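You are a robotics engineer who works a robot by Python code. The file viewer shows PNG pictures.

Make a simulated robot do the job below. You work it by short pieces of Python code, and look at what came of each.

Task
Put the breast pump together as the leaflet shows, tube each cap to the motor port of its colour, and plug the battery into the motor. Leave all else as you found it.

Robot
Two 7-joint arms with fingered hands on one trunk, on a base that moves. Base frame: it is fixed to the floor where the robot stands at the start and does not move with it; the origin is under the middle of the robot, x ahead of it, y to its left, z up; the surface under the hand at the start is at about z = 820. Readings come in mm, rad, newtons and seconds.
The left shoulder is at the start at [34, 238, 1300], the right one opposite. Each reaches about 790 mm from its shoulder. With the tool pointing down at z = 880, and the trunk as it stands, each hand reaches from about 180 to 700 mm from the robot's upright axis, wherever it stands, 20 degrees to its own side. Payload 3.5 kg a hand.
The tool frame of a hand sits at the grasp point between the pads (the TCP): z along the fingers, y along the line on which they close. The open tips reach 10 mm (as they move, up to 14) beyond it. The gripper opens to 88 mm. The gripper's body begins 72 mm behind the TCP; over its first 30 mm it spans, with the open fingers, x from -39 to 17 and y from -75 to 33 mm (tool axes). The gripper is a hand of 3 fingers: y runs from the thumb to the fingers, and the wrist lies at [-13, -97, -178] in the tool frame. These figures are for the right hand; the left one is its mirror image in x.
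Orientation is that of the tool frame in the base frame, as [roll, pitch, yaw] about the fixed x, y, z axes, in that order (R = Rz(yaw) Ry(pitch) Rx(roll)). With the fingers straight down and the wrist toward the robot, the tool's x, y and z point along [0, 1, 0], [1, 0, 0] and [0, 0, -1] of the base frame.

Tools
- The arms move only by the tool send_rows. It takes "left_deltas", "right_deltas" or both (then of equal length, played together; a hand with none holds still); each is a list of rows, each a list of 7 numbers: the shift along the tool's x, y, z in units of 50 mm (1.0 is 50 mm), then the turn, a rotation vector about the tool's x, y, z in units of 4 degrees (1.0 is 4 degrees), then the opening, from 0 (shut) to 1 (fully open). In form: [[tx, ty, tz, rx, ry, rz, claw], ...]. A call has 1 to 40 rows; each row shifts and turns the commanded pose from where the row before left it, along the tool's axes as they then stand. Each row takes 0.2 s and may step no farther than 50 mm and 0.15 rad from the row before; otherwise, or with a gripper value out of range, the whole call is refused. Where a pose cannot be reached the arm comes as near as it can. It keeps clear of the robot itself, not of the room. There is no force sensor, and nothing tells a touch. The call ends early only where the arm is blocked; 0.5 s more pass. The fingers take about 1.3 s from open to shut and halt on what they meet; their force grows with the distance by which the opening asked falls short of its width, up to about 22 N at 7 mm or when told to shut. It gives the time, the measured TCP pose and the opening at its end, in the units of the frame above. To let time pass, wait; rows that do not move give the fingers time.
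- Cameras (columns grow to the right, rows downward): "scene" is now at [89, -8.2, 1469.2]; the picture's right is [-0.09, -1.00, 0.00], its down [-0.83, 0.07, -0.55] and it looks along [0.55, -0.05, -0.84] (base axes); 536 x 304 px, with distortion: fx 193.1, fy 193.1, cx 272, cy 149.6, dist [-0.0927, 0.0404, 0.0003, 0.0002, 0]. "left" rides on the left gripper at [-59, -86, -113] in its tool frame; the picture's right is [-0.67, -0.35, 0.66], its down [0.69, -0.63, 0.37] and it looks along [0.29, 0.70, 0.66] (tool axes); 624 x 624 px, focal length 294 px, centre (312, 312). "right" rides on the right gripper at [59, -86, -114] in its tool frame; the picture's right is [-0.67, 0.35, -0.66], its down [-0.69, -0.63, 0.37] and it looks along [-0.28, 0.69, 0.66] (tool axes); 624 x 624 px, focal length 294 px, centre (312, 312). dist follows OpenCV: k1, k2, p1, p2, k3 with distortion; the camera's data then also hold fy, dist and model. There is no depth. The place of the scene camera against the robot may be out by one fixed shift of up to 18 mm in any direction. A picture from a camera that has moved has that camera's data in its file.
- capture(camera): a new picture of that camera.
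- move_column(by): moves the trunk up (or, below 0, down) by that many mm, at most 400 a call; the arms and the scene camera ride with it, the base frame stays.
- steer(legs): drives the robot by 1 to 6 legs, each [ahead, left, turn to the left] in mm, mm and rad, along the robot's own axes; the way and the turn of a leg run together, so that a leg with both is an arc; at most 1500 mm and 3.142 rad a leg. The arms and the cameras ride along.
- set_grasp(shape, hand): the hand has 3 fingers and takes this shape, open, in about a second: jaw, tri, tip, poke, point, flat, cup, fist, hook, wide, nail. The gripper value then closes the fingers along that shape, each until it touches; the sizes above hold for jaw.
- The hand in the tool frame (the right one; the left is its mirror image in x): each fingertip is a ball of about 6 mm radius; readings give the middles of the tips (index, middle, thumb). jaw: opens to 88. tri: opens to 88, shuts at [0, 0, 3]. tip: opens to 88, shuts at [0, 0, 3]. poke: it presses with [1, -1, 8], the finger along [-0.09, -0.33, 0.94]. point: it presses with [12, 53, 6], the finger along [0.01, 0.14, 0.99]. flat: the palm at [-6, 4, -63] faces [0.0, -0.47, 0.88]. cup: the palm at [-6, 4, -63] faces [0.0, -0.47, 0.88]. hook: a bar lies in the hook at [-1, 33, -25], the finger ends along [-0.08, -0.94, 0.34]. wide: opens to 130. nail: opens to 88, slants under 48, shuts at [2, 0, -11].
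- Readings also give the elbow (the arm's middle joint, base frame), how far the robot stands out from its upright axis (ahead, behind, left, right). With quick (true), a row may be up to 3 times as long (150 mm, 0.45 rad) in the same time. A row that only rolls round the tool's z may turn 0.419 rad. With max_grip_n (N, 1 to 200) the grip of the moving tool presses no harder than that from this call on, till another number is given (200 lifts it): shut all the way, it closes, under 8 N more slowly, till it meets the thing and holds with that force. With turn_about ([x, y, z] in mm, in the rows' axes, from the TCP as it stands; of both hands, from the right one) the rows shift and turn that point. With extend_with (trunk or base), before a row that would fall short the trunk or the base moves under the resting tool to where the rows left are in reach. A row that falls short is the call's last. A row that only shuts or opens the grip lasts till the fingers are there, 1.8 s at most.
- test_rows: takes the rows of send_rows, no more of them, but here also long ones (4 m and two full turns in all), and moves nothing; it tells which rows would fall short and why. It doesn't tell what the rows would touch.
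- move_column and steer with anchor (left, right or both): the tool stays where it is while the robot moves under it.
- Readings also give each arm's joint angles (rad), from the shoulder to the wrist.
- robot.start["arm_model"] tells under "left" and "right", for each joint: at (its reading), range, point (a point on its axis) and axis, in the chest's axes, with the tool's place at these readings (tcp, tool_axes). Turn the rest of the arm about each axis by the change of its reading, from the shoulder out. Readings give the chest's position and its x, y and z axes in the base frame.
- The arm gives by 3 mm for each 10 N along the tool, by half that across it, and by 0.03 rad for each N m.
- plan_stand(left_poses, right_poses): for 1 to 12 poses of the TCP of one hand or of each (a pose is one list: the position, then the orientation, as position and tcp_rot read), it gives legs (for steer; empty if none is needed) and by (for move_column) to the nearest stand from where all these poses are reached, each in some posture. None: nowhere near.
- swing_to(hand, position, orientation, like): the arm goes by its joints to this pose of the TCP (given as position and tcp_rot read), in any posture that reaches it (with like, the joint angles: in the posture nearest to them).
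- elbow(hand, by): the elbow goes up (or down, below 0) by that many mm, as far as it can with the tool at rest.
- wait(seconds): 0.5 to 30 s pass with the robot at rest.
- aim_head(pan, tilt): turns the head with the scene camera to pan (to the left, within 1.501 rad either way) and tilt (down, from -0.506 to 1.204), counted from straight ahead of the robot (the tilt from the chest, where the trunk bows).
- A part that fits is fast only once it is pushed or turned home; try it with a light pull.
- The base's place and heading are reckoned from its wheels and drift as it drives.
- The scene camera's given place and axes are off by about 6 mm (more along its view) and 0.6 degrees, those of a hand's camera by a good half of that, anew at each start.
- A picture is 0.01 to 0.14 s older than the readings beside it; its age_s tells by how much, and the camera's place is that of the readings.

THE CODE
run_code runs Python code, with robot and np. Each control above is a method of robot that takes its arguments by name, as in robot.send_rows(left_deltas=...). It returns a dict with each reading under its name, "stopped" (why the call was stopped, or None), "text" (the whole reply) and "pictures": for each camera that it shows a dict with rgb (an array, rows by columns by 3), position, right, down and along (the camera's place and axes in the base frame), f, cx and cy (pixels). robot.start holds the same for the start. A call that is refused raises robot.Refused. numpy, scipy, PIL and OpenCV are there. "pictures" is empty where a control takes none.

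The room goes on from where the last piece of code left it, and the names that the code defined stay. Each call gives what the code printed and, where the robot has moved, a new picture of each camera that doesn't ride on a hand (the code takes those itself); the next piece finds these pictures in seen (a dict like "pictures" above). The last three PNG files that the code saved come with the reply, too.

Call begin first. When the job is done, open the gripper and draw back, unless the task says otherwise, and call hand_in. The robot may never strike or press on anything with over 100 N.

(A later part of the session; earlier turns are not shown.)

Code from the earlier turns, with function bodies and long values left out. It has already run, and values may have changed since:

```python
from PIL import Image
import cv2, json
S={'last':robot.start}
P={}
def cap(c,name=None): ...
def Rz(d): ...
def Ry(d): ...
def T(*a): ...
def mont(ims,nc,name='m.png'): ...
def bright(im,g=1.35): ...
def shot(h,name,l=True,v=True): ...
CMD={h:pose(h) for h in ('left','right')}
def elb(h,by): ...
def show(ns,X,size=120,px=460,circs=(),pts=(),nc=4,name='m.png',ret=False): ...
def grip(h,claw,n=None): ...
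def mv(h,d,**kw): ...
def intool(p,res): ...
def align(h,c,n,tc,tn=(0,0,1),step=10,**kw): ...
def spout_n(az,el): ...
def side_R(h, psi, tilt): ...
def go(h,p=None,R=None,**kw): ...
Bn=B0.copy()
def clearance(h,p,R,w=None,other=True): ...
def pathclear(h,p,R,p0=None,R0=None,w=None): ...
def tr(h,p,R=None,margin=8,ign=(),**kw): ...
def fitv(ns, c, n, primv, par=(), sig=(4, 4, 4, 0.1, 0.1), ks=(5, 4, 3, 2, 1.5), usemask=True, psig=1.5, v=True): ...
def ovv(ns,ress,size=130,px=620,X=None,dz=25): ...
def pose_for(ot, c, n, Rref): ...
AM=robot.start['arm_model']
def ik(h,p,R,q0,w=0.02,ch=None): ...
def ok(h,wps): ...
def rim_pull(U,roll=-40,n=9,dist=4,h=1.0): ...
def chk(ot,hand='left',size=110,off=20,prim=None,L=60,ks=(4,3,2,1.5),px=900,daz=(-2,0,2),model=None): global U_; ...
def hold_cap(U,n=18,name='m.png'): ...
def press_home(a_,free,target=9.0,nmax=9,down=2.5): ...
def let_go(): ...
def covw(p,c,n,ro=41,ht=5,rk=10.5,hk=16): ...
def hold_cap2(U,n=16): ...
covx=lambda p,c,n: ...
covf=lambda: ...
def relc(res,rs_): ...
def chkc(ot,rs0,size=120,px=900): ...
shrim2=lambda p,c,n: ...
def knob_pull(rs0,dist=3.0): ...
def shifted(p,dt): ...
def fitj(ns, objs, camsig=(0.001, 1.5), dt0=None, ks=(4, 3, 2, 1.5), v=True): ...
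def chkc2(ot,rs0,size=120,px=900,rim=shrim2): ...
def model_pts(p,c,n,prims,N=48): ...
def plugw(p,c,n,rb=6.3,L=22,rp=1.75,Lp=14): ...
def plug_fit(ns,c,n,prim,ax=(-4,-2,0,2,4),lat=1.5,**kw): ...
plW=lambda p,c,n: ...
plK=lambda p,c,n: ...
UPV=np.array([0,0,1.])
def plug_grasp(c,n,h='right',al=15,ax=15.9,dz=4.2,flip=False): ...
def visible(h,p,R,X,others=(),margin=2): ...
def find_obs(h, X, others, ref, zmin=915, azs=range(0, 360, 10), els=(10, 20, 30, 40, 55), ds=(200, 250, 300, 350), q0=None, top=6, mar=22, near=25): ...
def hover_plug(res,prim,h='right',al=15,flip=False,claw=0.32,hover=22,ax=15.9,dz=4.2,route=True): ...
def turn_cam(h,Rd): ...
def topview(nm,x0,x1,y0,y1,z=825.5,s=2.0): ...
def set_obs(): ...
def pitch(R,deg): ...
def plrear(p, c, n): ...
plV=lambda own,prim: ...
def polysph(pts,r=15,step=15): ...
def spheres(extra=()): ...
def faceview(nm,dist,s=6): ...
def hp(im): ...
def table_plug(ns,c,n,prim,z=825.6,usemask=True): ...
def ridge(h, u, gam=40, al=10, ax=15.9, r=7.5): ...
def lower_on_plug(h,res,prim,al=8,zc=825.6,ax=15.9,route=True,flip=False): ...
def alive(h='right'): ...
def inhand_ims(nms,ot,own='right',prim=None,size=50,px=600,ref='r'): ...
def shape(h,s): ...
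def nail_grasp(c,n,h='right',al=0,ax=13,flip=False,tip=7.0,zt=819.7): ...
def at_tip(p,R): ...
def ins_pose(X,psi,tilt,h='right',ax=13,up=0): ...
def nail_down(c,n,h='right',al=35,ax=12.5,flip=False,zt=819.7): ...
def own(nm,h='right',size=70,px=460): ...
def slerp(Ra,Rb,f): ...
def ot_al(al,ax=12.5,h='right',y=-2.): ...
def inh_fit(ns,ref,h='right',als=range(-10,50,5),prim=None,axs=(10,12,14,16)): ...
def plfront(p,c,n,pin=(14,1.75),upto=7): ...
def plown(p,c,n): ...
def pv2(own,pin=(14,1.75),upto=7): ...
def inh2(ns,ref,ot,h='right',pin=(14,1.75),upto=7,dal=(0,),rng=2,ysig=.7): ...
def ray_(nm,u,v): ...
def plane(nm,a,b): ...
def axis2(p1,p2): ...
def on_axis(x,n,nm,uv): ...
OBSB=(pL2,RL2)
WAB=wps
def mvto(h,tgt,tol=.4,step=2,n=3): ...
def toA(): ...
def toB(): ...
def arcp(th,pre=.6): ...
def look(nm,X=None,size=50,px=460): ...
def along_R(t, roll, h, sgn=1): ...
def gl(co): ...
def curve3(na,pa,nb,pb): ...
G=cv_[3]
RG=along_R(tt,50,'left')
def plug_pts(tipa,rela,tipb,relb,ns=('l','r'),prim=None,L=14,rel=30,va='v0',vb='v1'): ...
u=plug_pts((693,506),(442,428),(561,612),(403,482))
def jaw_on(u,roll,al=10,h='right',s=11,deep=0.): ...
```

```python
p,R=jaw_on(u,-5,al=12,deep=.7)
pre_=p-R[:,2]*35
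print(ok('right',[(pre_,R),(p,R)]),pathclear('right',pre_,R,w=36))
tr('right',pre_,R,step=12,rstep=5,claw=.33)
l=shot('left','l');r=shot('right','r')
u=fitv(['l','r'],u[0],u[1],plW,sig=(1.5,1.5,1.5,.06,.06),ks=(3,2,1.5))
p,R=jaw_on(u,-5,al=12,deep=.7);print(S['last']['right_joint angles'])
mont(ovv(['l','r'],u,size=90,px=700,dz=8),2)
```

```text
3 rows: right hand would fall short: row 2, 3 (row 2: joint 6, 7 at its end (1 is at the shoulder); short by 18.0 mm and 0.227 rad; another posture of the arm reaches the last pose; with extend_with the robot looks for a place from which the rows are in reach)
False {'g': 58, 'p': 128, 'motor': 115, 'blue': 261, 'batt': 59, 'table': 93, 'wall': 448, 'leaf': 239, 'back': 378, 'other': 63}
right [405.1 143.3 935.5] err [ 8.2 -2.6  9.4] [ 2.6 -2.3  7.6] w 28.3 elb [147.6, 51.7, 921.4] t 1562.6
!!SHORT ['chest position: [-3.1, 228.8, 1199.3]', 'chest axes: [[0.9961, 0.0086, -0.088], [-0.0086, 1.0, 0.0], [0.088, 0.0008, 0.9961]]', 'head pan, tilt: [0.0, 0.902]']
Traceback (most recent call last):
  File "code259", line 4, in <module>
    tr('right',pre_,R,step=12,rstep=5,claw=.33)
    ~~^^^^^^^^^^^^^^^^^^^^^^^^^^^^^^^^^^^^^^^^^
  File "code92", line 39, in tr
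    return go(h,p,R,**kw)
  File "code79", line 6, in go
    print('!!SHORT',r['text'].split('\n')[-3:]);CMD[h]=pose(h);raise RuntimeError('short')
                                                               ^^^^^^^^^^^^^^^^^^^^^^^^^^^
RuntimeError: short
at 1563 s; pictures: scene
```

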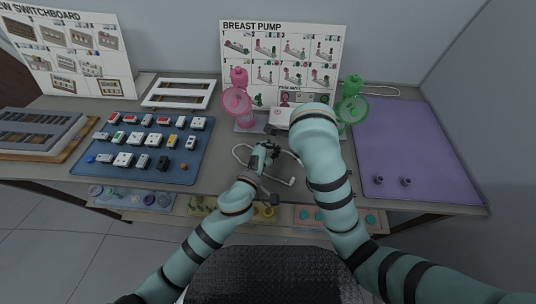

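```python
go('right',[430,120,965],side_R('right',80,80),step=15,rstep=5)
qR=np.array(S['last']['right_joint angles']);qL=np.array(S['last']['left_joint angles']);print(qR,AM['right']['range'])
pl0,Rl0=CMD['left']
for yaw in (15,25,35):
  for d in ((30,30,15),(40,60,15),(60,60,25)):
    Rd=Rz(yaw);c=u[0]+d;pl=c+Rd@(pl0-u[0]);Rl=Rd@Rl0;uu=(c,Rd@u[1]);p,R=jaw_on(uu,0,al=12,deep=.7)
    q,e=ik('right',p,R,qR);q2,e2=ik('left',pl,Rl,qL);cl=clearance('left',pl,Rl,5,False);cr=clearance('right',p,R,30,False)
    print(yaw,d,'R',round(e,2),np.round(q,1),round(min(cr.values())),'L',round(e2,2),np.round(q2,1),round(min(cl.values())))
```

```text
right [429.1 120.5 964.3] err [-0.9  0.5 -0.7] [-0.1 -0.1 -0.1] w 28.3 elb [201.4, -77.8, 945.0] t 1564.0
[ 0.53  0.32 -0.45  2.26  1.09 -2.46  1.9 ] [[-1.15192, 2.96706], [-0.40143, 2.56563], [-2.56563, 2.56563], [0.03491, 2.51327], [-2.86234, 2.86234], [-2.86234, 2.86234], [-3.00197, 3.00197]]
15 (30, 30, 15) R 0.0 [ 0.5  0.  -0.6  2.   0.8 -2.7  2.2] 38 L 0.0 [-0.1  0.  -0.6  1.9 -1.  -0.6  1.8] 57
15 (40, 60, 15) R 0.0 [ 0.6 -0.  -0.7  1.8  0.7 -2.6  2.2] 51 L 0.0 [-0.1  0.1 -0.5  2.  -0.9 -0.6  1.7] 44
15 (60, 60, 25) R 0.0 [ 0.7 -0.  -0.6  1.8  0.8 -2.6  2.2] 59 L 0.0 [ 0.   0.1 -0.5  1.9 -0.8 -0.6  1.7] 23
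25 (30, 30, 15) R 0.0 [ 0.6  0.1 -0.7  2.   0.8 -2.5  2.1] 39 L 0.0 [-0.1 -0.1 -0.7  1.9 -1.2 -0.8  2. ] 57
25 (40, 60, 15) R 0.0 [ 0.6  0.1 -0.7  1.9  0.8 -2.5  2.1] 53 L 0.0 [-0.1 -0.  -0.6  2.  -1.1 -0.7  1.9] 57
25 (60, 60, 25) R 0.0 [ 0.7  0.1 -0.7  1.9  0.8 -2.5  2.1] 61 L 0.0 [-0.1 -0.  -0.5  1.9 -1.1 -0.7  1.8] 38
35 (30, 30, 15) R 0.0 [ 0.6  0.3 -0.7  2.1  0.9 -2.4  1.9] 41 L 0.0 [-0.2 -0.1 -0.7  1.9 -1.3 -1.   2.2] 57
35 (40, 60, 15) R 0.0 [ 0.6  0.2 -0.8  2.   0.9 -2.4  1.9] 56 L 0.0 [-0.2 -0.1 -0.7  1.9 -1.3 -0.9  2.1] 57
35 (60, 60, 25) R 0.0 [ 0.7  0.2 -0.7  1.9  0.9 -2.3  1.9] 64 L 0.0 [-0.1 -0.1 -0.6  1.9 -1.2 -0.9  2. ] 55
at 1564 s; pictures: scene
```

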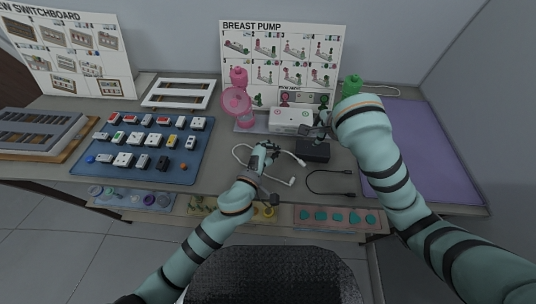

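```python
elb('right',60);print(S['last']['right_joint angles'])
Rd=Rz(35);c=u[0]+[40,55,15];pl=c+Rd@(pl0-u[0]);Rl=Rd@Rl0
if ok('left',[(pl,Rl)]):
    tr('left',pl,Rl,step=10,rstep=4)
    uu=(c,Rd@u[1]);p,R=jaw_on(uu,0,al=12,deep=.7)
    if ok('right',[(p-R[:,2]*45,R),(p,R)]):
        tr('right',p-R[:,2]*45,R,step=12,rstep=5)
l=shot('left','l');r=shot('right','r');show(['l','r'],c+uu[1]*8,size=100,px=700,nc=2)
```

```text
elbow [241.0, -146.3, 1004.2] None
[0.703, 0.625, -0.67, 2.271, 1.22, -2.281, 2.143]
2 rows: every row is in reach
left [423.9 287.8 904. ] err [-0.3 -0.9  0.4] [-0.1 -0.1  0.1] w 0.1 elb [-9.8, 435.3, 898.9] t 1567.3
2 rows: every row is in reach
right [427.9 208.3 950.1] err [ 0.1  2.5 -1.1] [-0.4  0.1  0.1] w 28.3 elb [283.4, -53.5, 1014.0] t 1569.4
loc 64 dt [-1.53 -0.55 -0.32] dr [ 0.07 -0.01 -0.05] rms 0.04
loc 100 dt [-0.91 -0.41 -0.5 ] dr [-0.04  0.08 -0.  ] rms 0.032
at 1569 s; pictures: scene, m.png
```

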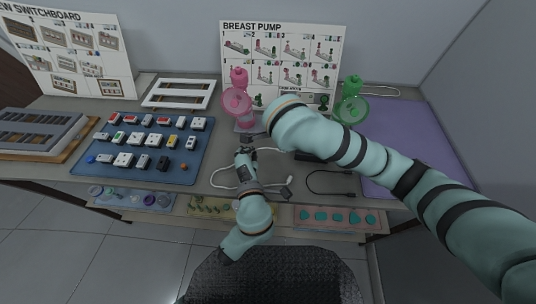

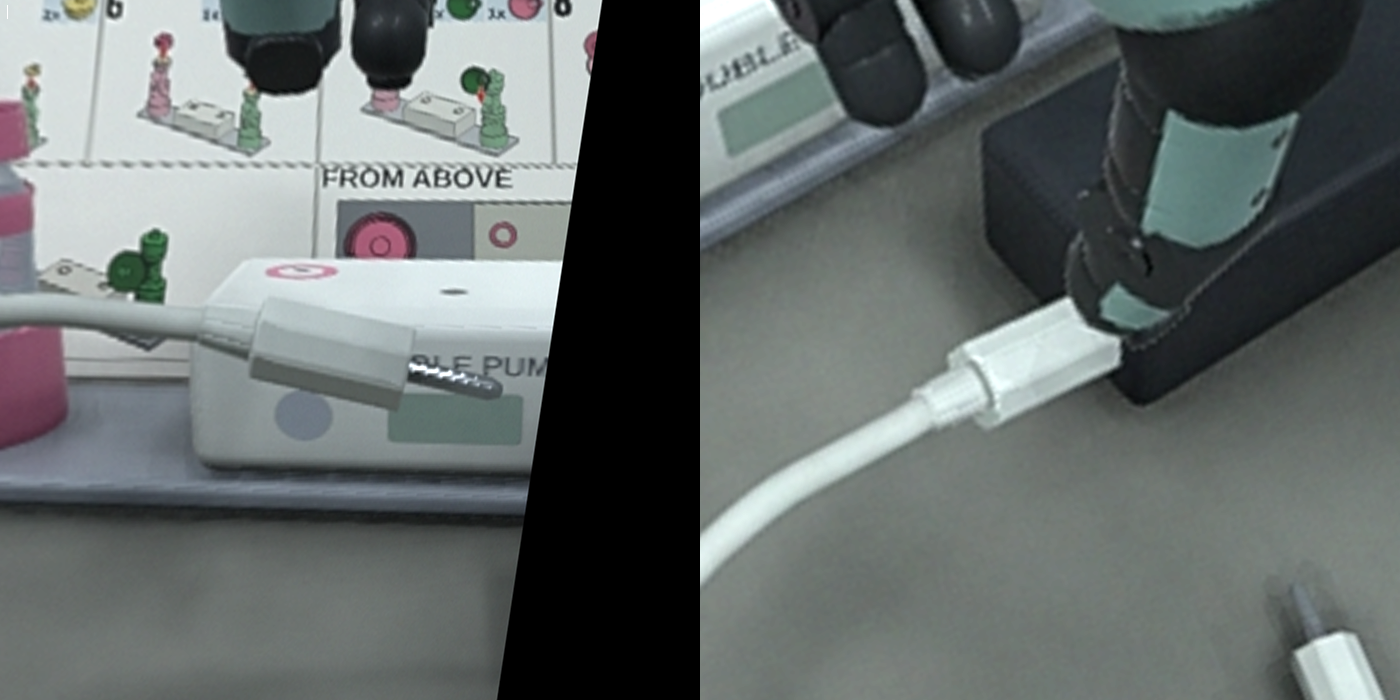

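```python
a=T('v0',406,368,'v1',398,331);b=T('v0',202,324,'v1',222,411);n=b[0]-a[0];print(a,b,np.linalg.norm(n));n/=np.linalg.norm(n)
u=fitv(['l','r'],a[0],n,plW,sig=(1.5,1.5,1.5,.06,.06),ks=(3,2,1.5))
ims=ovv(['l','r'],u,size=70,px=460,dz=8)
p,R=jaw_on(u,0,al=12,deep=.7)
tr('right',p-R[:,2]*20,R,step=8);tr('right',p,R,step=5);mvto('right',p,tol=.6)
l=shot('left','l');r=shot('right','r');print(r['best'][0]-p,S['last']['right_fingertips'])
mont(ims+ovv(['l','r'],u,size=70,px=460,dz=8),4)
```

```text
(array([425.88, 193.35, 901.01]), array([0.25, 0.25])) (array([430.07, 222.76, 906.44]), array([0.08, 0.08])) 30.20455694331647
fitv c [427.  193.4 900.4] n [0.1  0.97 0.2 ] par [] med 0.25 121
right [428.4 208.8 923.3] err [ 0.1  2.6 -1.6] [0.3 0.1 0.2] w 28.3 elb [276.6, -60.1, 1008.4] t 1570.6
right [428.4 207.2 903.7] err [ 0.1  1.1 -1.2] [0.2 0.1 0.2] w 28.3 elb [276.1, -63.9, 1004.4] t 1571.9
at [-0.4 -0.4 -0.7]
loc 51 dt [-1.64 -0.53 -0.16] dr [ 0.07 -0.   -0.06] rms 0.038
loc 92 dt [-1.02 -0.42 -0.04] dr [-0.02  0.04  0.03] rms 0.027
[-0.52 -0.31 -1.34] [[5.4, 20.1, 3.1], [-9.5, 20.8, 2.6], [-0.2, -20.4, 2.9]]
at 1573 s; pictures: scene, m.png
```

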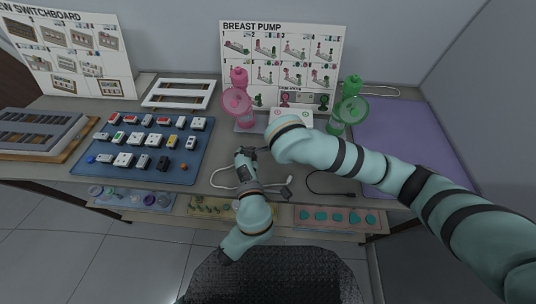

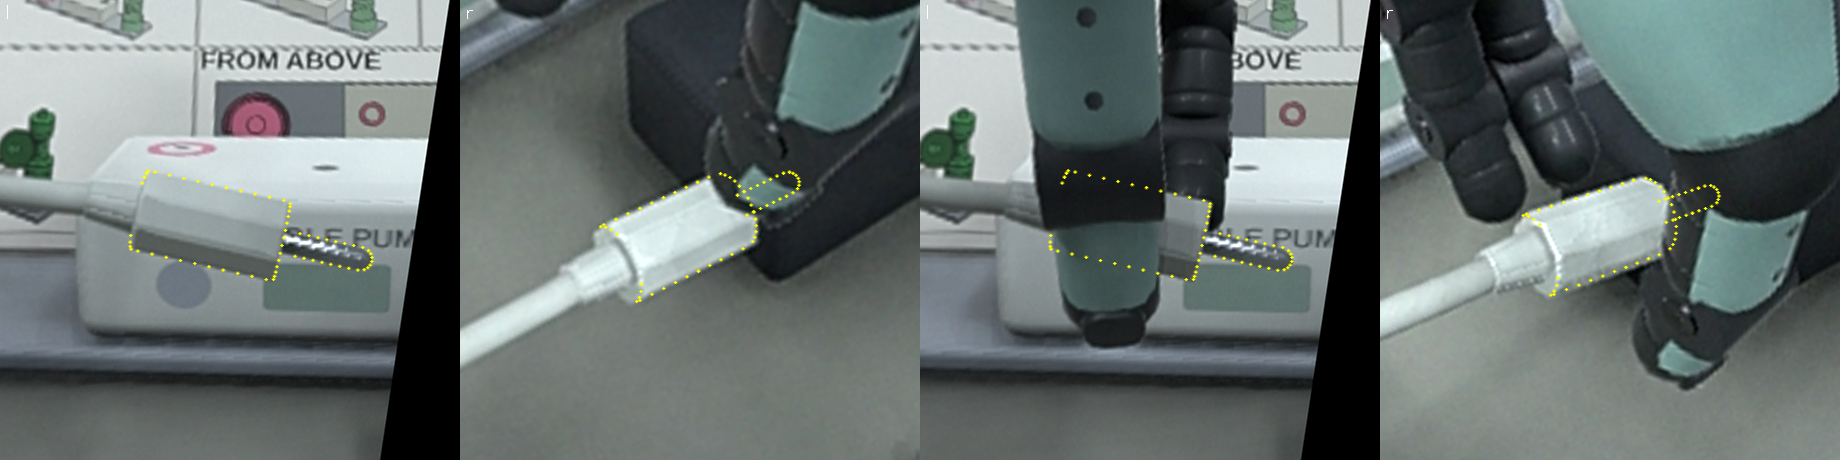

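```python
mv('right',u[1]*1.8+[0,0,1.],step=1,q=True)
grip('right',0,10);grip('right',0,10)
l=shot('left','l');r=shot('right','r')
u=fitv(['l','r'],u[0],u[1],pv2('right'),sig=(1.5,1.5,1.5,.06,.06),ks=(3,2,1.5),usemask=False);ot=intool(r,u);print(ot)
mont(ovv(['l','r'],u,size=70,px=700,dz=8),2)
```

```text
grip right 7.8 [[5.6, 10.5, 2.7], [-10.4, 10.3, 3.7], [-0.2, -10.0, 2.3]] None
grip right 7.8 [[5.6, 10.5, 2.7], [-10.4, 10.3, 3.7], [-0.2, -10.0, 2.3]] None
loc 52 dt [-1.51 -0.5  -0.31] dr [ 0.07 -0.02 -0.06] rms 0.038
loc 92 dt [-0.19  0.22  0.67] dr [-0.01 -0.03 -0.08] rms 0.029
fitv c [427.6 193.3 900.2] n [0.1  0.97 0.23] par [] med 0.26 103
(array([-13.77,   1.29,   5.41]), array([ 0.97,  0.  , -0.23]))
at 1577 s; pictures: scene, m.png
```

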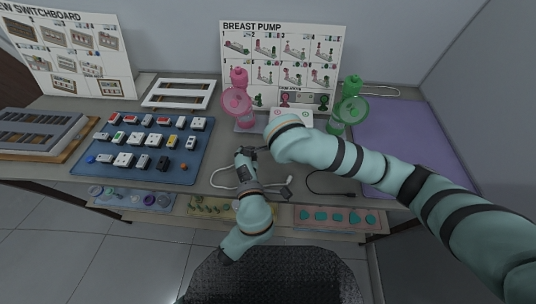

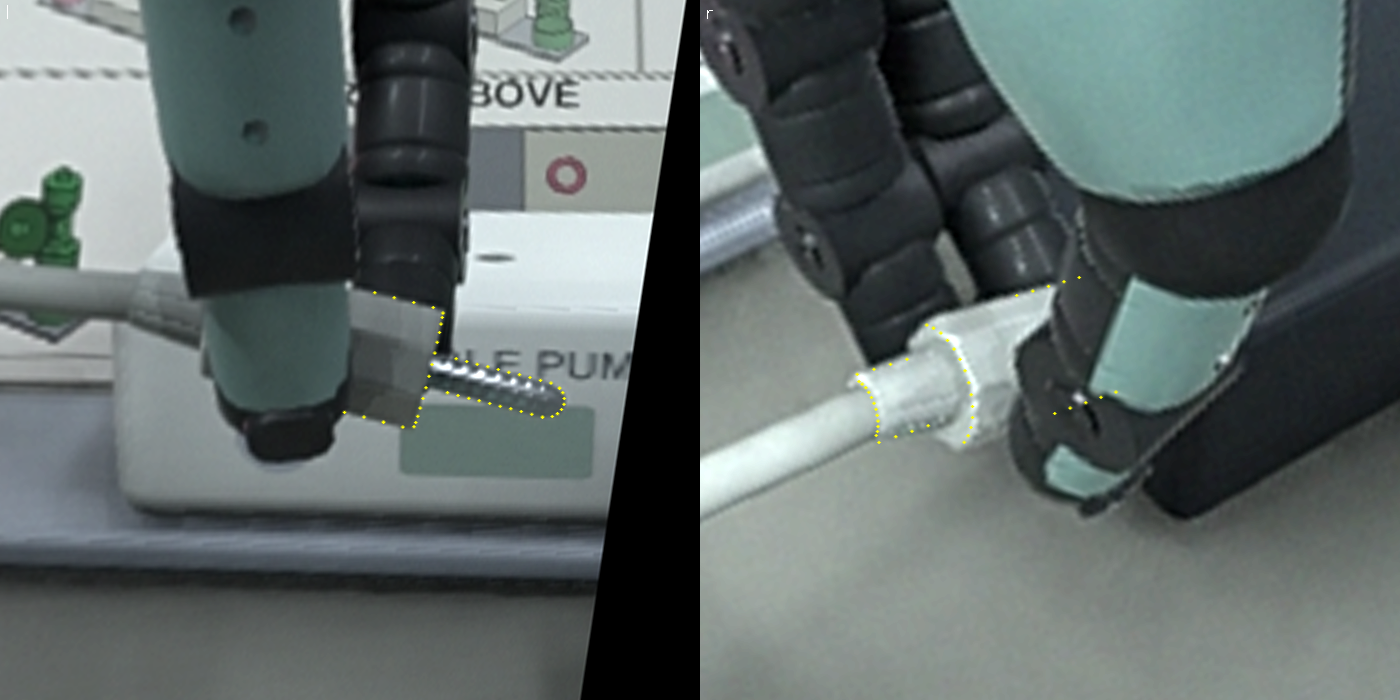

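```python
P['j0']=r;otJ=ot
grip('left',.4,12)
Rl=CMD['left'][1]
tr('left',CMD['left'][0]-Rl[:,2]*35+[0,10,0],step=10)
wps=[(np.array([420,390,940.]),slerp(Rl,OBSB[1],.6)),(np.array([450,380,925.]),WAB[2][1])]
if ok('left',wps):
    for w in wps: tr('left',*w,step=25,claw=.15)
r=shot('right','j1',l=False);print(S['last']['right_fingertips'],S['last']['left_joint angles']);mont([own('j0'),own('j1')],2)
```

```text
grip left 34.9 [[-5.8, 23.8, 4.3], [9.2, 24.0, 3.9], [0.3, -23.1, 1.6]] None
left [395.7 306.  920.5] err [ 0.7  2.3 -1.8] [-0.1  0.   0.2] w 34.9 elb [-21.8, 470.6, 896.9] t 1584.6
2 rows: every row is in reach
left [422.5 390.3 941.7] err [2.5 0.3 1.7] [-0.1 -0.1 -0.2] w 14.6 elb [22.6, 559.1, 907.1] t 1586.0
left [451.5 381.8 924.5] err [ 1.5  1.8 -0.5] [-0.4 -0.3 -0.2] w 13.9 elb [87.7, 599.6, 931.4] t 1587.8
[[3.9, 9.0, 2.9], [-10.3, 9.5, 3.1], [-1.1, -11.0, 1.5]] [0.173, 0.508, -0.534, 2.281, 0.101, -1.337, 1.164]
at 1588 s; pictures: scene, m.png
```

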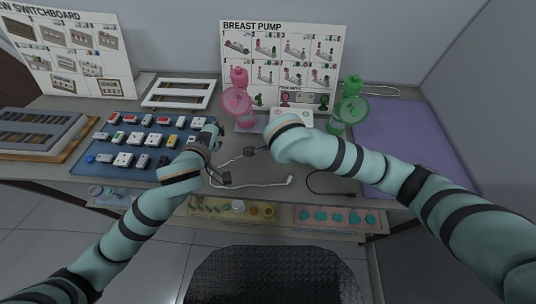

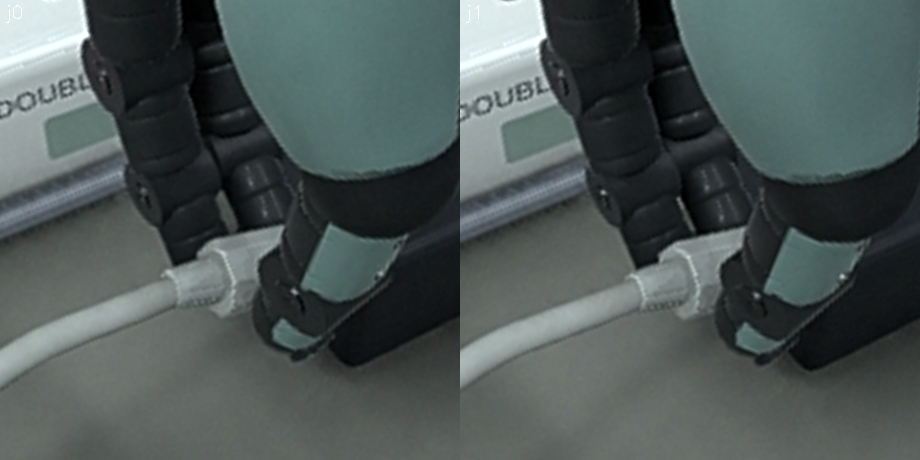

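```python
otJ=(np.array([-13.8,0,5.4]),otJ[1])
for psi in (10,20,30,40):
    p,R=pose_for(otJ,Bn[0],UPV,side_R('right',psi,13));c=clearance('right',p,R,12,False);q,e=ik('right',p,R,S['last']['right_joint angles']);print(psi,{k:round(v) for k,v in c.items()},round(e,2),np.round(q,1))
Ra=CMD['right'][1];Rf=pose_for(otJ,Bn[0],UPV,side_R('right',25,13))[1]
wps=[(np.array([450,200,925.]),slerp(Ra,Rf,.35)),(np.array([490,180,940.]),slerp(Ra,Rf,.7)),(np.array([560,145,935.]),Rf),pose_for(otJ,Bn[0]+[0,0,22],UPV,Rf),pose_for(otJ,Bn[0],UPV,Rf)]
print(ok('right',wps))
```

```text
10 {'g': 38, 'p': 87, 'motor': -1, 'blue': 222, 'batt': 12, 'table': 52, 'wall': 487, 'leaf': 79, 'back': 248} 0.0 [ 0.3 -0.3 -0.2  1.4 -1.2 -1.   3. ]
20 {'g': 28, 'p': 110, 'motor': -2, 'blue': 255, 'batt': 12, 'table': 52, 'wall': 475, 'leaf': 77, 'back': 246} 0.0 [ 0.4  0.  -0.5  1.5 -0.8 -1.1  3. ]
30 {'g': 19, 'p': 132, 'motor': -1, 'blue': 289, 'batt': 12, 'table': 52, 'wall': 464, 'leaf': 75, 'back': 244} 0.0 [ 0.4  0.2 -0.6  1.6 -0.6 -1.   3. ]
40 {'g': 5, 'p': 155, 'motor': -2, 'blue': 313, 'batt': 13, 'table': 52, 'wall': 440, 'leaf': 74, 'back': 242} 0.0 [ 0.4  0.4 -0.7  1.6 -0.5 -0.9  3. ]
7 rows: every row is in reach
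True
at 1588 s; pictures: scene
```

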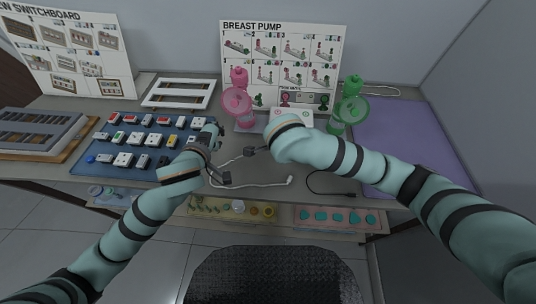

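```python
ims=[own('j1')]
for i,w in enumerate(wps[:3]):
    tr('right',*w,step=10,rstep=4);shot('right','j%d'%(i+2),l=False);ims.append(own('j%d'%(i+2)));print(S['last']['right_fingertips'],S['last']['right_joint angles']);alive()
mont(ims,4)
```

```text
right [449.3 200.8 923.8] err [-0.7  0.8 -1.2] [-0.2  0.2  0. ] w 7.8 elb [247.9, -96.0, 983.4] t 1590.1
[[3.9, 9.0, 2.9], [-10.3, 9.5, 3.1], [0.0, -10.2, 3.1]] [0.723, 0.459, -0.991, 2.105, 0.618, -2.059, 2.485]
right [490.2 180.4 940.2] err [0.2 0.4 0.2] [-0.1 -0.1  0. ] w 6.8 elb [190.4, -92.5, 945.8] t 1592.2
[[6.2, 9.8, 3.5], [-10.4, 10.7, 3.7], [0.6, -9.8, 3.5]] [0.518, 0.398, -0.897, 2.04, 0.035, -1.745, 2.723]
right [561.2 146.  934.1] err [ 1.2  1.  -0.9] [-0.3 -0.   0.3] w 8.1 elb [161.3, -42.2, 922.0] t 1595.0
[[5.1, 10.7, 2.8], [-10.4, 10.7, 3.7], [0.6, -9.8, 3.5]] [0.414, 0.208, -0.674, 1.717, -0.494, -1.335, 3.002]
at 1595 s; pictures: scene, m.png
```

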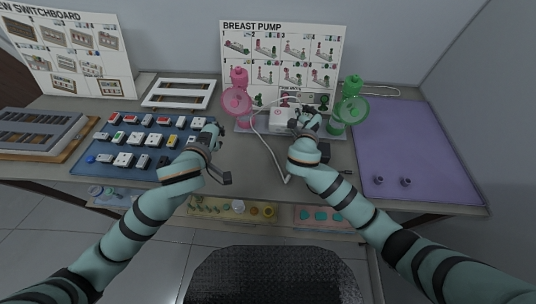

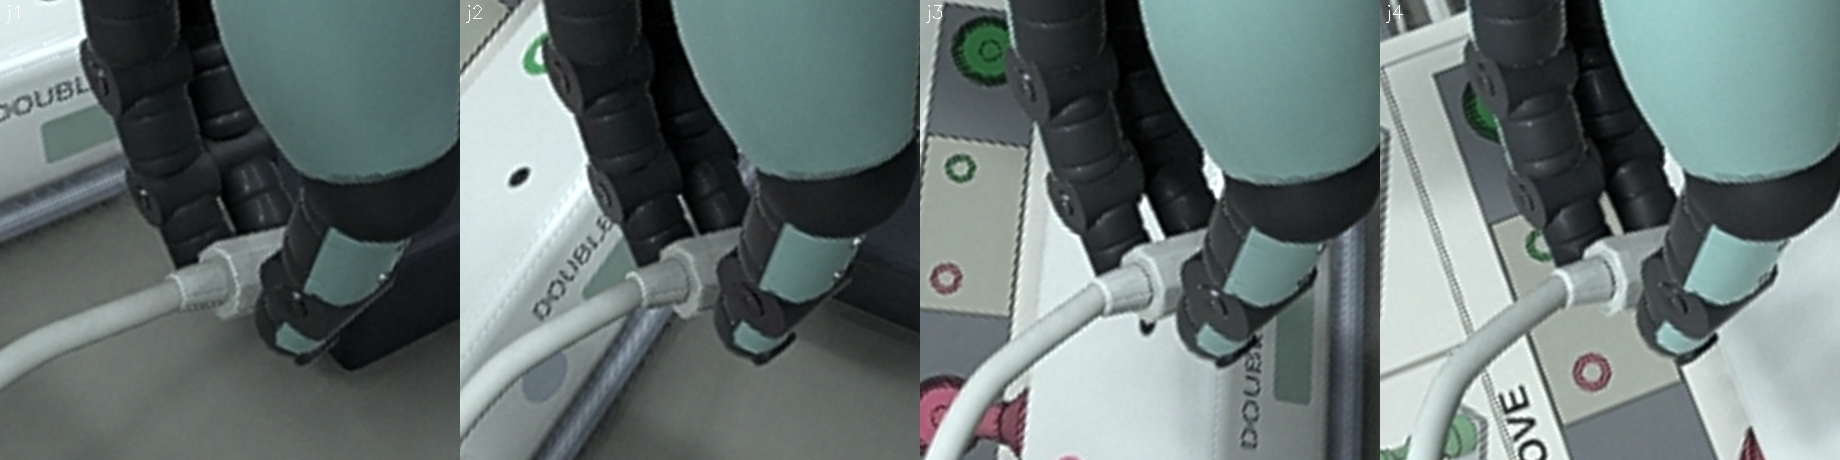

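```python
tr('right',*pose_for(otJ,Bn[0]+[0,0,23],UPV,Rf),step=6)
oth=[CMD['right'],pose_for(otJ,Bn[0],UPV,Rf)]
res2=find_obs('left',Bn[0]+[0,0,8],oth,spout_n(110,15),zmin=875,azs=range(135,171,5),els=(3,6,10,15),ds=(260,300,340),top=8,mar=15,near=14)
sc_=cap('scene');r=shot('right','r')
Image.fromarray(np.hstack([cv2.resize(bright(sc_['rgb'],1.3)[40:220,160:400],(832,624),interpolation=cv2.INTER_CUBIC),bright(r['rgb'],1.3)])).save('b.png')
```

```text
right [591.1 118.7 917.6] err [ 0.9  1.1 -1.5] [-0.1  0.  -0. ] w 8.0 elb [167.8, -47.2, 923.2] t 1597.4
1.08 (155, 6, 260, -70, 30, 30) [499. 249. 974.] gap 21 [ 0.5  0.4 -1.   1.9 -0.8 -1.2  1.4] [189. 558. 951.]
1.07 (160, 15, 300, -30, 30, 0) [438. 298. 911.] gap 6 [ 0.2  0.1 -0.7  2.1 -0.3 -1.6  1.4] [ 88. 478. 900.]
1.06 (155, 3, 260, -70, 30, 30) [498. 249. 961.] gap 22 [ 0.5  0.4 -1.1  1.9 -0.9 -1.2  1.4] [188. 559. 950.]
1.05 (165, 3, 300, -70, 30, 30) [438. 241. 963.] gap 11 [ 0.4  0.3 -1.2  1.9 -0.9 -1.5  1.4] [157. 525. 925.]
1.01 (160, 6, 300, -70, 30, 30) [450. 254. 978.] gap 17 [ 0.4  0.4 -1.1  2.  -0.8 -1.4  1.3] [162. 552. 935.]
0.99 (160, 3, 300, -70, 30, 30) [449. 254. 963.] gap 22 [ 0.4  0.4 -1.1  2.  -0.9 -1.4  1.4] [159. 554. 934.]
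0.99 (150, 6, 260, -70, 30, 30) [510. 256. 974.] gap 21 [ 0.5  0.5 -1.   1.9 -0.9 -1.   1.4] [192. 577. 960.]
0.98 (155, 15, 300, -30, 30, 0) [454. 311. 911.] gap 15 [ 0.2  0.2 -0.7  2.1 -0.2 -1.5  1.3] [100. 506. 905.]
loc 79 dt [-0.26  0.16  0.48] dr [0.08 0.03 0.  ] rms 0.034
at 1599 s; pictures: scene, b.png
```

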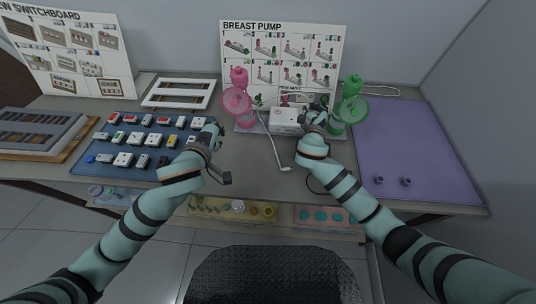

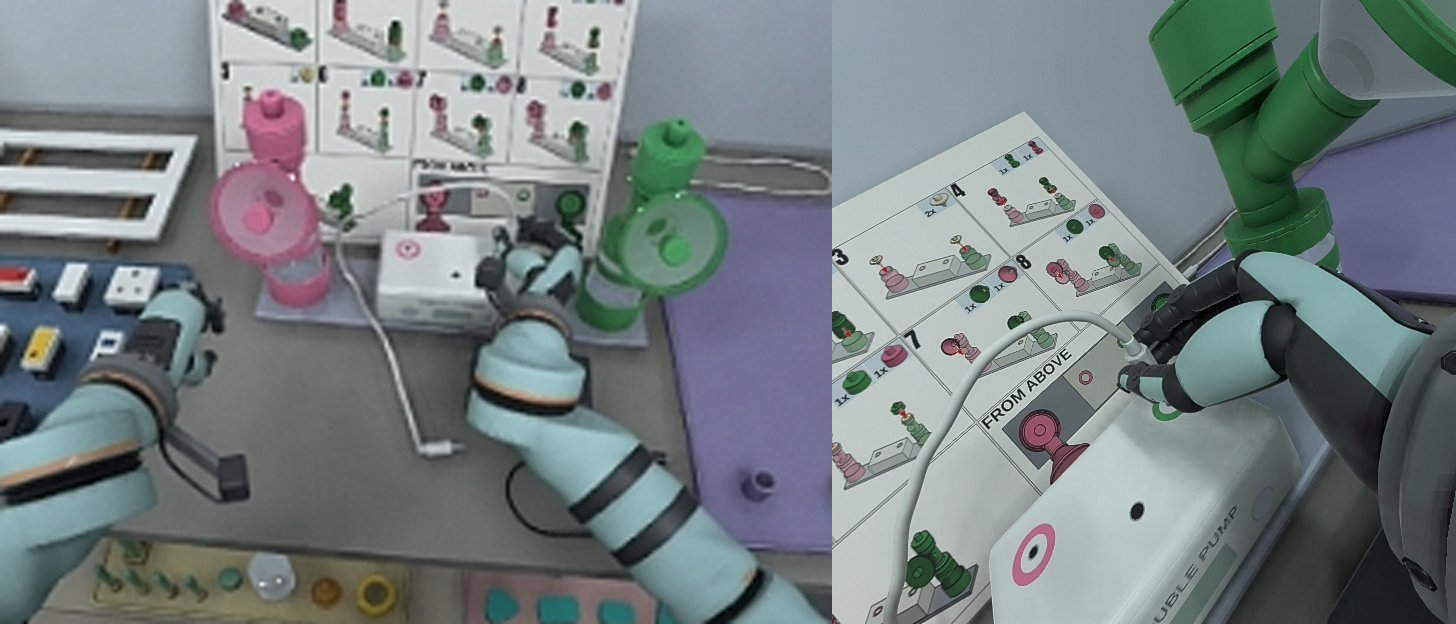

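```python
mv('right',[0,0,-3],step=2,q=True)
tr('left',*OBSB,step=25);shot('left','lb')
toA();shot('left','la');r=shot('right','r')
show(['la','lb'],Bn[0]+[0,0,12],size=44,px=800,nc=2,pts=[Bn[0]]);print(r['best'][0]+r['best'][1]@(otJ[0]-14*otJ[1])-Bn[0])
```

```text
left [454.  310.8 906.8] err [-0.2 -0.1 -0.8] [-0.4 -0.  -0.1] w 13.9 elb [99.9, 513.1, 902.6] t 1604.5
loc 98 dt [-1.3  -0.55 -0.03] dr [0.08 0.02 0.01] rms 0.036
loc 46 dt [-1.35  0.4  -0.67] dr [ 0.06 -0.06  0.02] rms 0.038
loc 77 dt [-0.61 -0.51  0.85] dr [0.06 0.   0.08] rms 0.032
[0.55 2.52 4.78]
at 1610 s; pictures: scene, m.png
```

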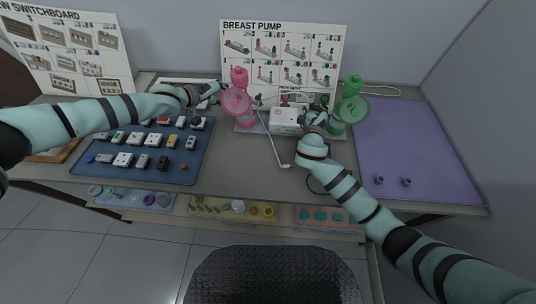

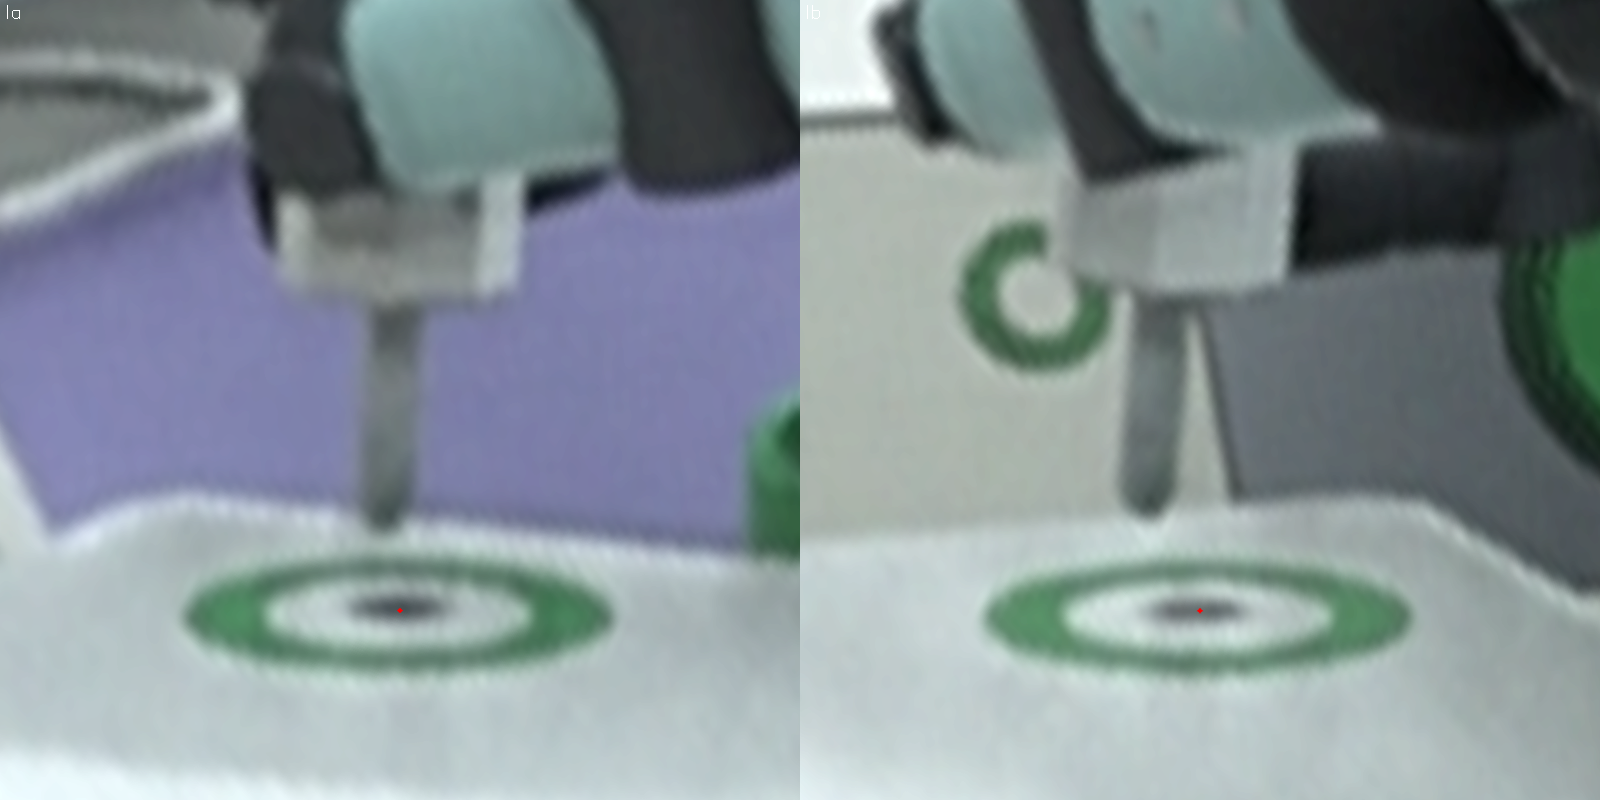

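```python
rg=T('v0',399,613,'v1',398,615);tp_=T('v0',386,500,'v1',346,488);bs=T('v0',397,300,'v1',360,285);print(rg,tp_,bs)
n=bs[0]-tp_[0];n/=np.linalg.norm(n);print(n,tp_[0]-rg[0])
u=fitv(['la','lb'],tp_[0]+n*12.25,n,lambda p,c,n:plfront(p,c,n,upto=5),sig=(1,1,1,.05,.05),ks=(1.5,1.2,1),usemask=False);print(u[0]-12.25*u[1]-rg[0])
print(intool(P['r'],u))
```

```text
(array([592.05, 118.56, 881.18]), array([0.05, 0.05])) (array([591.6 , 121.92, 888.68]), array([0.14, 0.14])) (array([591.21, 121.24, 899.92]), array([0.29, 0.29]))
[-0.03 -0.06  1.  ] [-0.45  3.36  7.5 ]
fitv c [591.6 121.2 901. ] n [-0.03 -0.02  1.  ] par [] med 0.22 92
[-0.11  2.93  7.61]
(array([-13.14,  -0.63,   4.38]), array([ 0.96,  0.01, -0.27]))
at 1610 s; pictures: none, as the robot has not moved
```

```python
def best(h):
    q=shot(h,'_b',v=False);return q['best']
t0,R0=P['r']['best'];tipc_=np.array([591.75,121.65,888.7]);nn=np.array([-.03,-.035,1]);nn/=np.linalg.norm(nn)
TIP=R0.T@(tipc_-t0);NT=R0.T@nn
def tip_to(h,X,tol=.35,n=4):
    for i in range(n):
        t,R=best(h);e=np.array(X)-(t+R@TIP)
        if np.linalg.norm(e[:2])<tol and abs(e[2])<.8: break
        mv(h,e*(1 if i==0 else .8),step=1.5,q=True)
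    else: t,R=best(h);e=np.array(X)-(t+R@TIP)
    print('tip err',np.round(-e,2),'n',np.round(R@NT,3))
HOLE=rg[0].copy();HOLE[2]=881.3
align('right',tipc_,nn,HOLE+[0,0,6],step=2)
tip_to('right',HOLE+[0,0,3.2])
mont(look('a1',Bn[0]+[0,0,10],44,700),1)
```

```text
right [591.8 117.5 913.2] err [ 0.5  2.  -1.6] [-0.3 -0.2  0. ] w 8.3 elb [167.7, -52.0, 920.4] t 1610.3
tip err [0.05 0.27 0.15] n [-0.  0.  1.]
at 1611 s; pictures: scene, m.png
```

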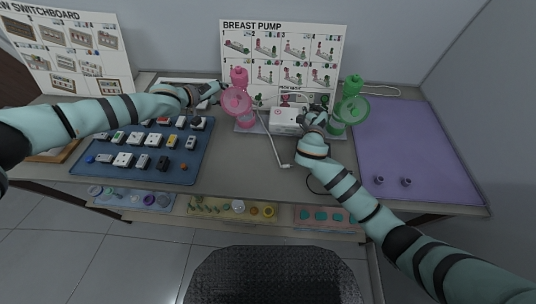

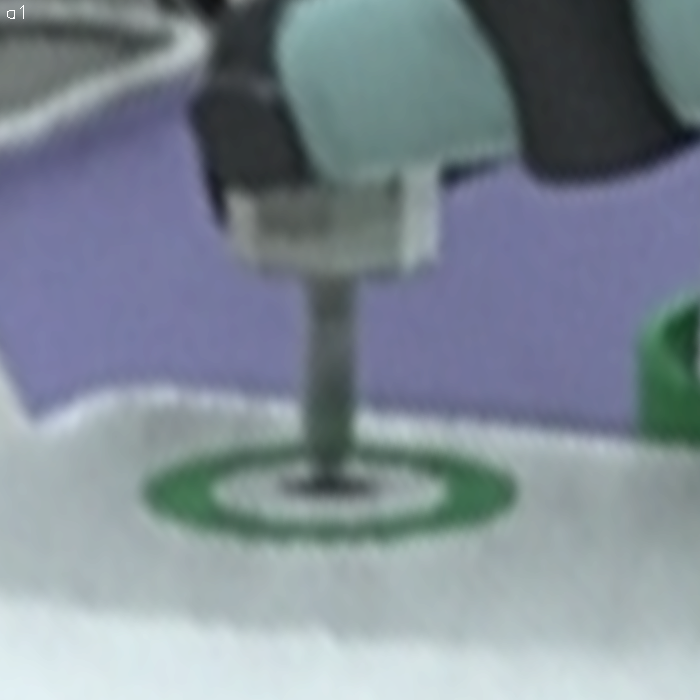

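```python
ims=[]
def down(h,dz,n,nm='d',X=None):
    out=[]
    for i in range(n):
        mv(h,[0,0,-dz],step=1,q=True);t,R=best(h)
        print('tipc-hole',np.round(t+R@TIP-HOLE,1),'lag',np.round(t-CMD[h][0],1),S['last'][h+'_fingertips'])
        out+=look('%s%d'%(nm,i),HOLE+[0,0,10],44,460)
    return out
ims=down('right',2,4);mont(ims,4)
```

```text
tipc-hole [ 0.  -0.1  1.3] lag [ 0.4  2.4 -0.9] [[4.9, 10.4, 2.7], [-8.4, 10.5, 2.3], [0.5, -10.6, 2.3]]
tipc-hole [ 0.3  0.3 -0.5] lag [ 0.6  2.8 -0.7] [[4.9, 10.4, 2.7], [-8.4, 10.5, 2.3], [0.8, -9.7, 2.3]]
tipc-hole [-0.6 -1.  -2. ] lag [-0.3  1.5 -0.1] [[4.9, 10.4, 2.7], [-8.4, 10.5, 2.3], [0.8, -9.7, 2.3]]
tipc-hole [-0.8 -0.9 -3.3] lag [-0.5  1.7  0.5] [[5.9, 9.4, 2.5], [-8.4, 10.5, 2.3], [0.3, -9.9, 3.7]]
at 1614 s; pictures: scene, m.png
```

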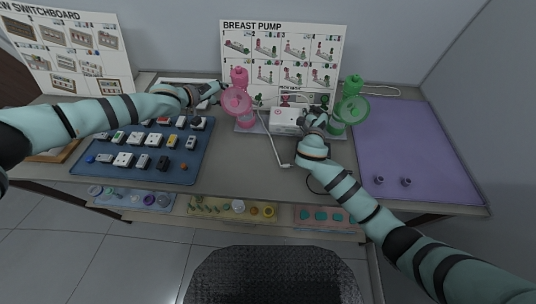

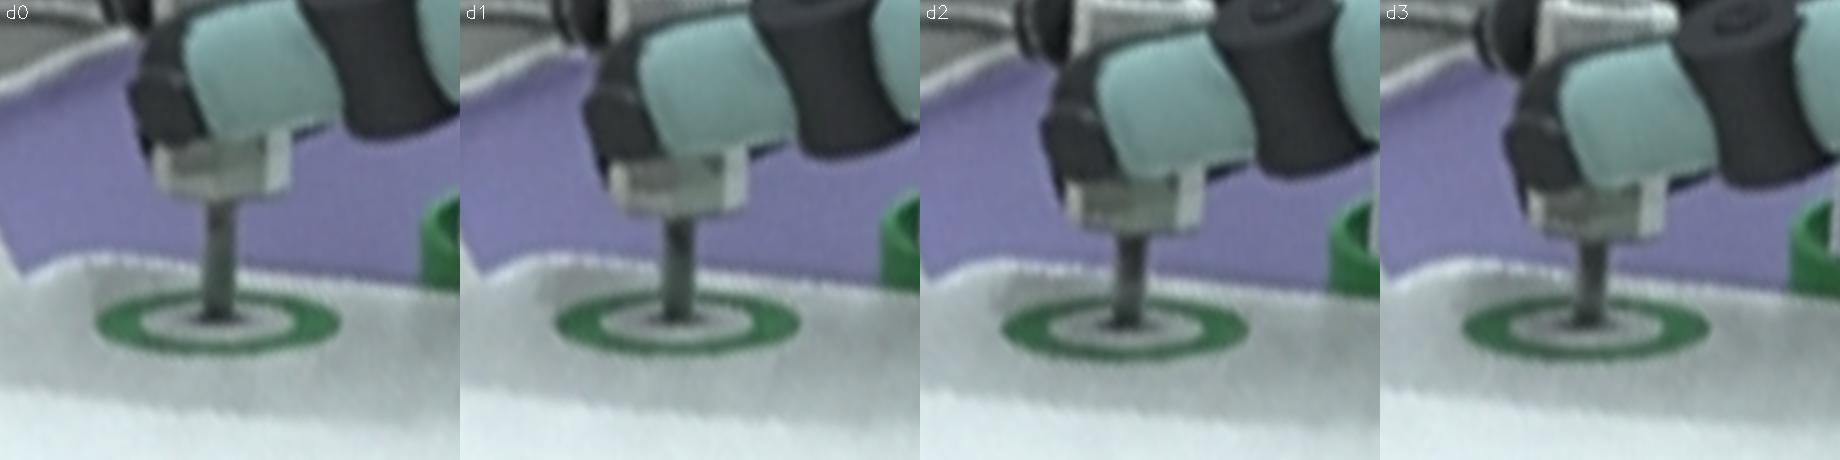

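```python
mv('right',[.5,.7,0],step=1,q=True)
ims=down('right',2,4);mont(ims,4)
```

```text
tipc-hole [ 0.4 -0.2 -5.8] lag [ 0.2  1.6 -0. ] [[5.9, 9.4, 2.5], [-8.4, 10.5, 2.3], [0.1, -10.6, 1.8]]
tipc-hole [ 0.8  0.1 -7.3] lag [0.6 2.  0.5] [[5.9, 9.4, 2.5], [-8.4, 10.5, 2.3], [0.1, -10.6, 1.8]]
tipc-hole [ 0.8  0.4 -8.1] lag [0.6 2.3 1.7] [[5.9, 9.4, 2.5], [-8.4, 10.5, 2.3], [0.1, -10.6, 1.8]]
tipc-hole [  1.3   0.6 -10.8] lag [1.2 2.5 1. ] [[6.1, 8.0, 2.8], [-8.4, 10.5, 2.3], [0.1, -10.6, 1.8]]
at 1618 s; pictures: scene, m.png
```

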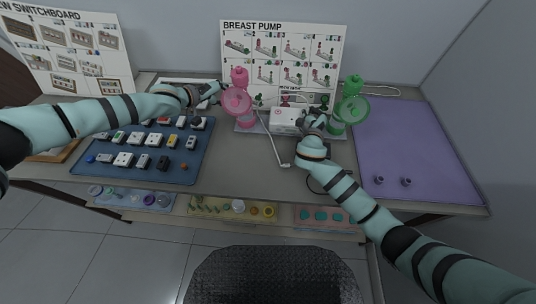

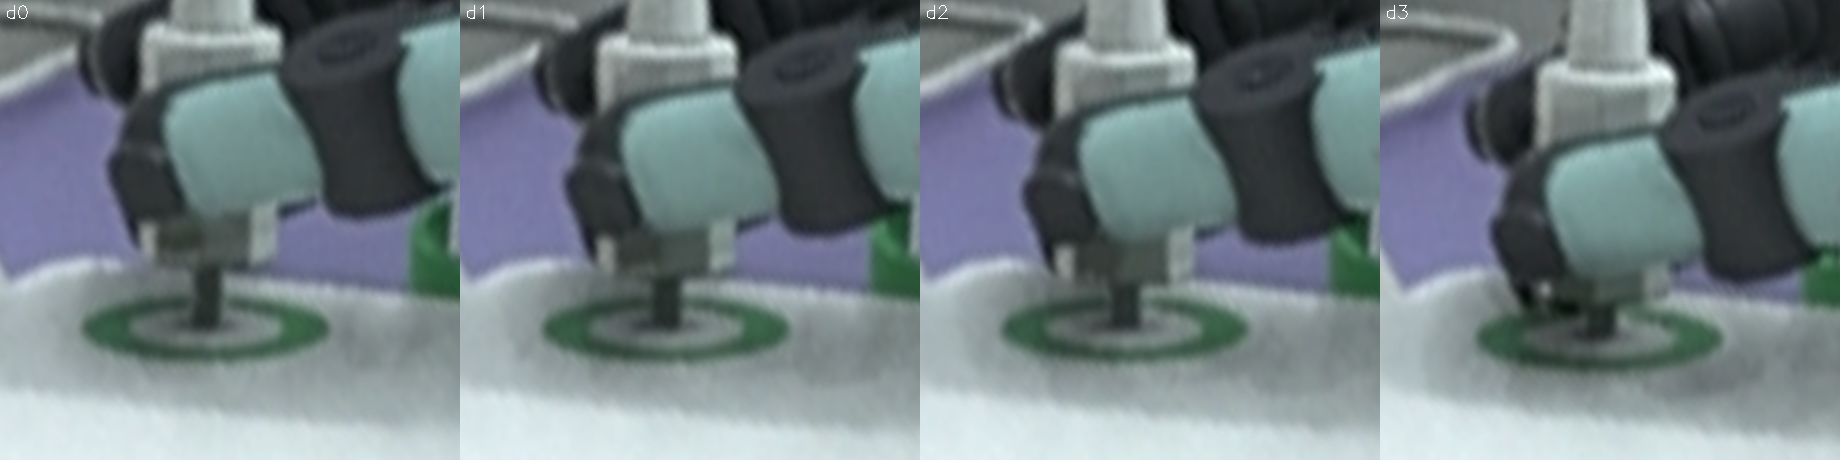

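```python
mv('right',[-.6,-.4,1.5],step=1,q=True)
grip('right',.27,20);ims=look('o0',HOLE+[0,0,12],44,460)
t,R=best('right');print(np.round(t+R@TIP-HOLE,1))
tip_to('right',HOLE+[0,0,-4.3],tol=.5,n=2)
grip('right',0,20);ims+=look('o1',HOLE+[0,0,12],44,460)
ims+=down('right',2,2);mont(ims,4)
```

```text
grip right 25.7 [[5.1, 18.0, 2.3], [-8.9, 19.0, 3.9], [-0.3, -19.4, 3.0]] None
[ -1.1  -1.3 -10.9]
tip err [0.1  0.11 0.35] n [0. 0. 1.]
grip right 7.6 [[1.0, 6.1, 2.2], [-10.5, 8.1, 3.0], [0.1, -11.7, 1.8]] None
tipc-hole [ 0.9 -0.4 -4.8] lag [1.3 1.  0.2] [[4.9, 6.0, 3.0], [-8.3, 7.8, 4.2], [1.1, -10.8, 2.1]]
tipc-hole [ 0.3  0.4 -5.9] lag [0.7 1.8 1.1] [[11.9, 3.0, 1.7], [-7.5, 7.6, 4.1], [1.9, -10.3, 2.1]]
at 1627 s; pictures: scene, m.png
```

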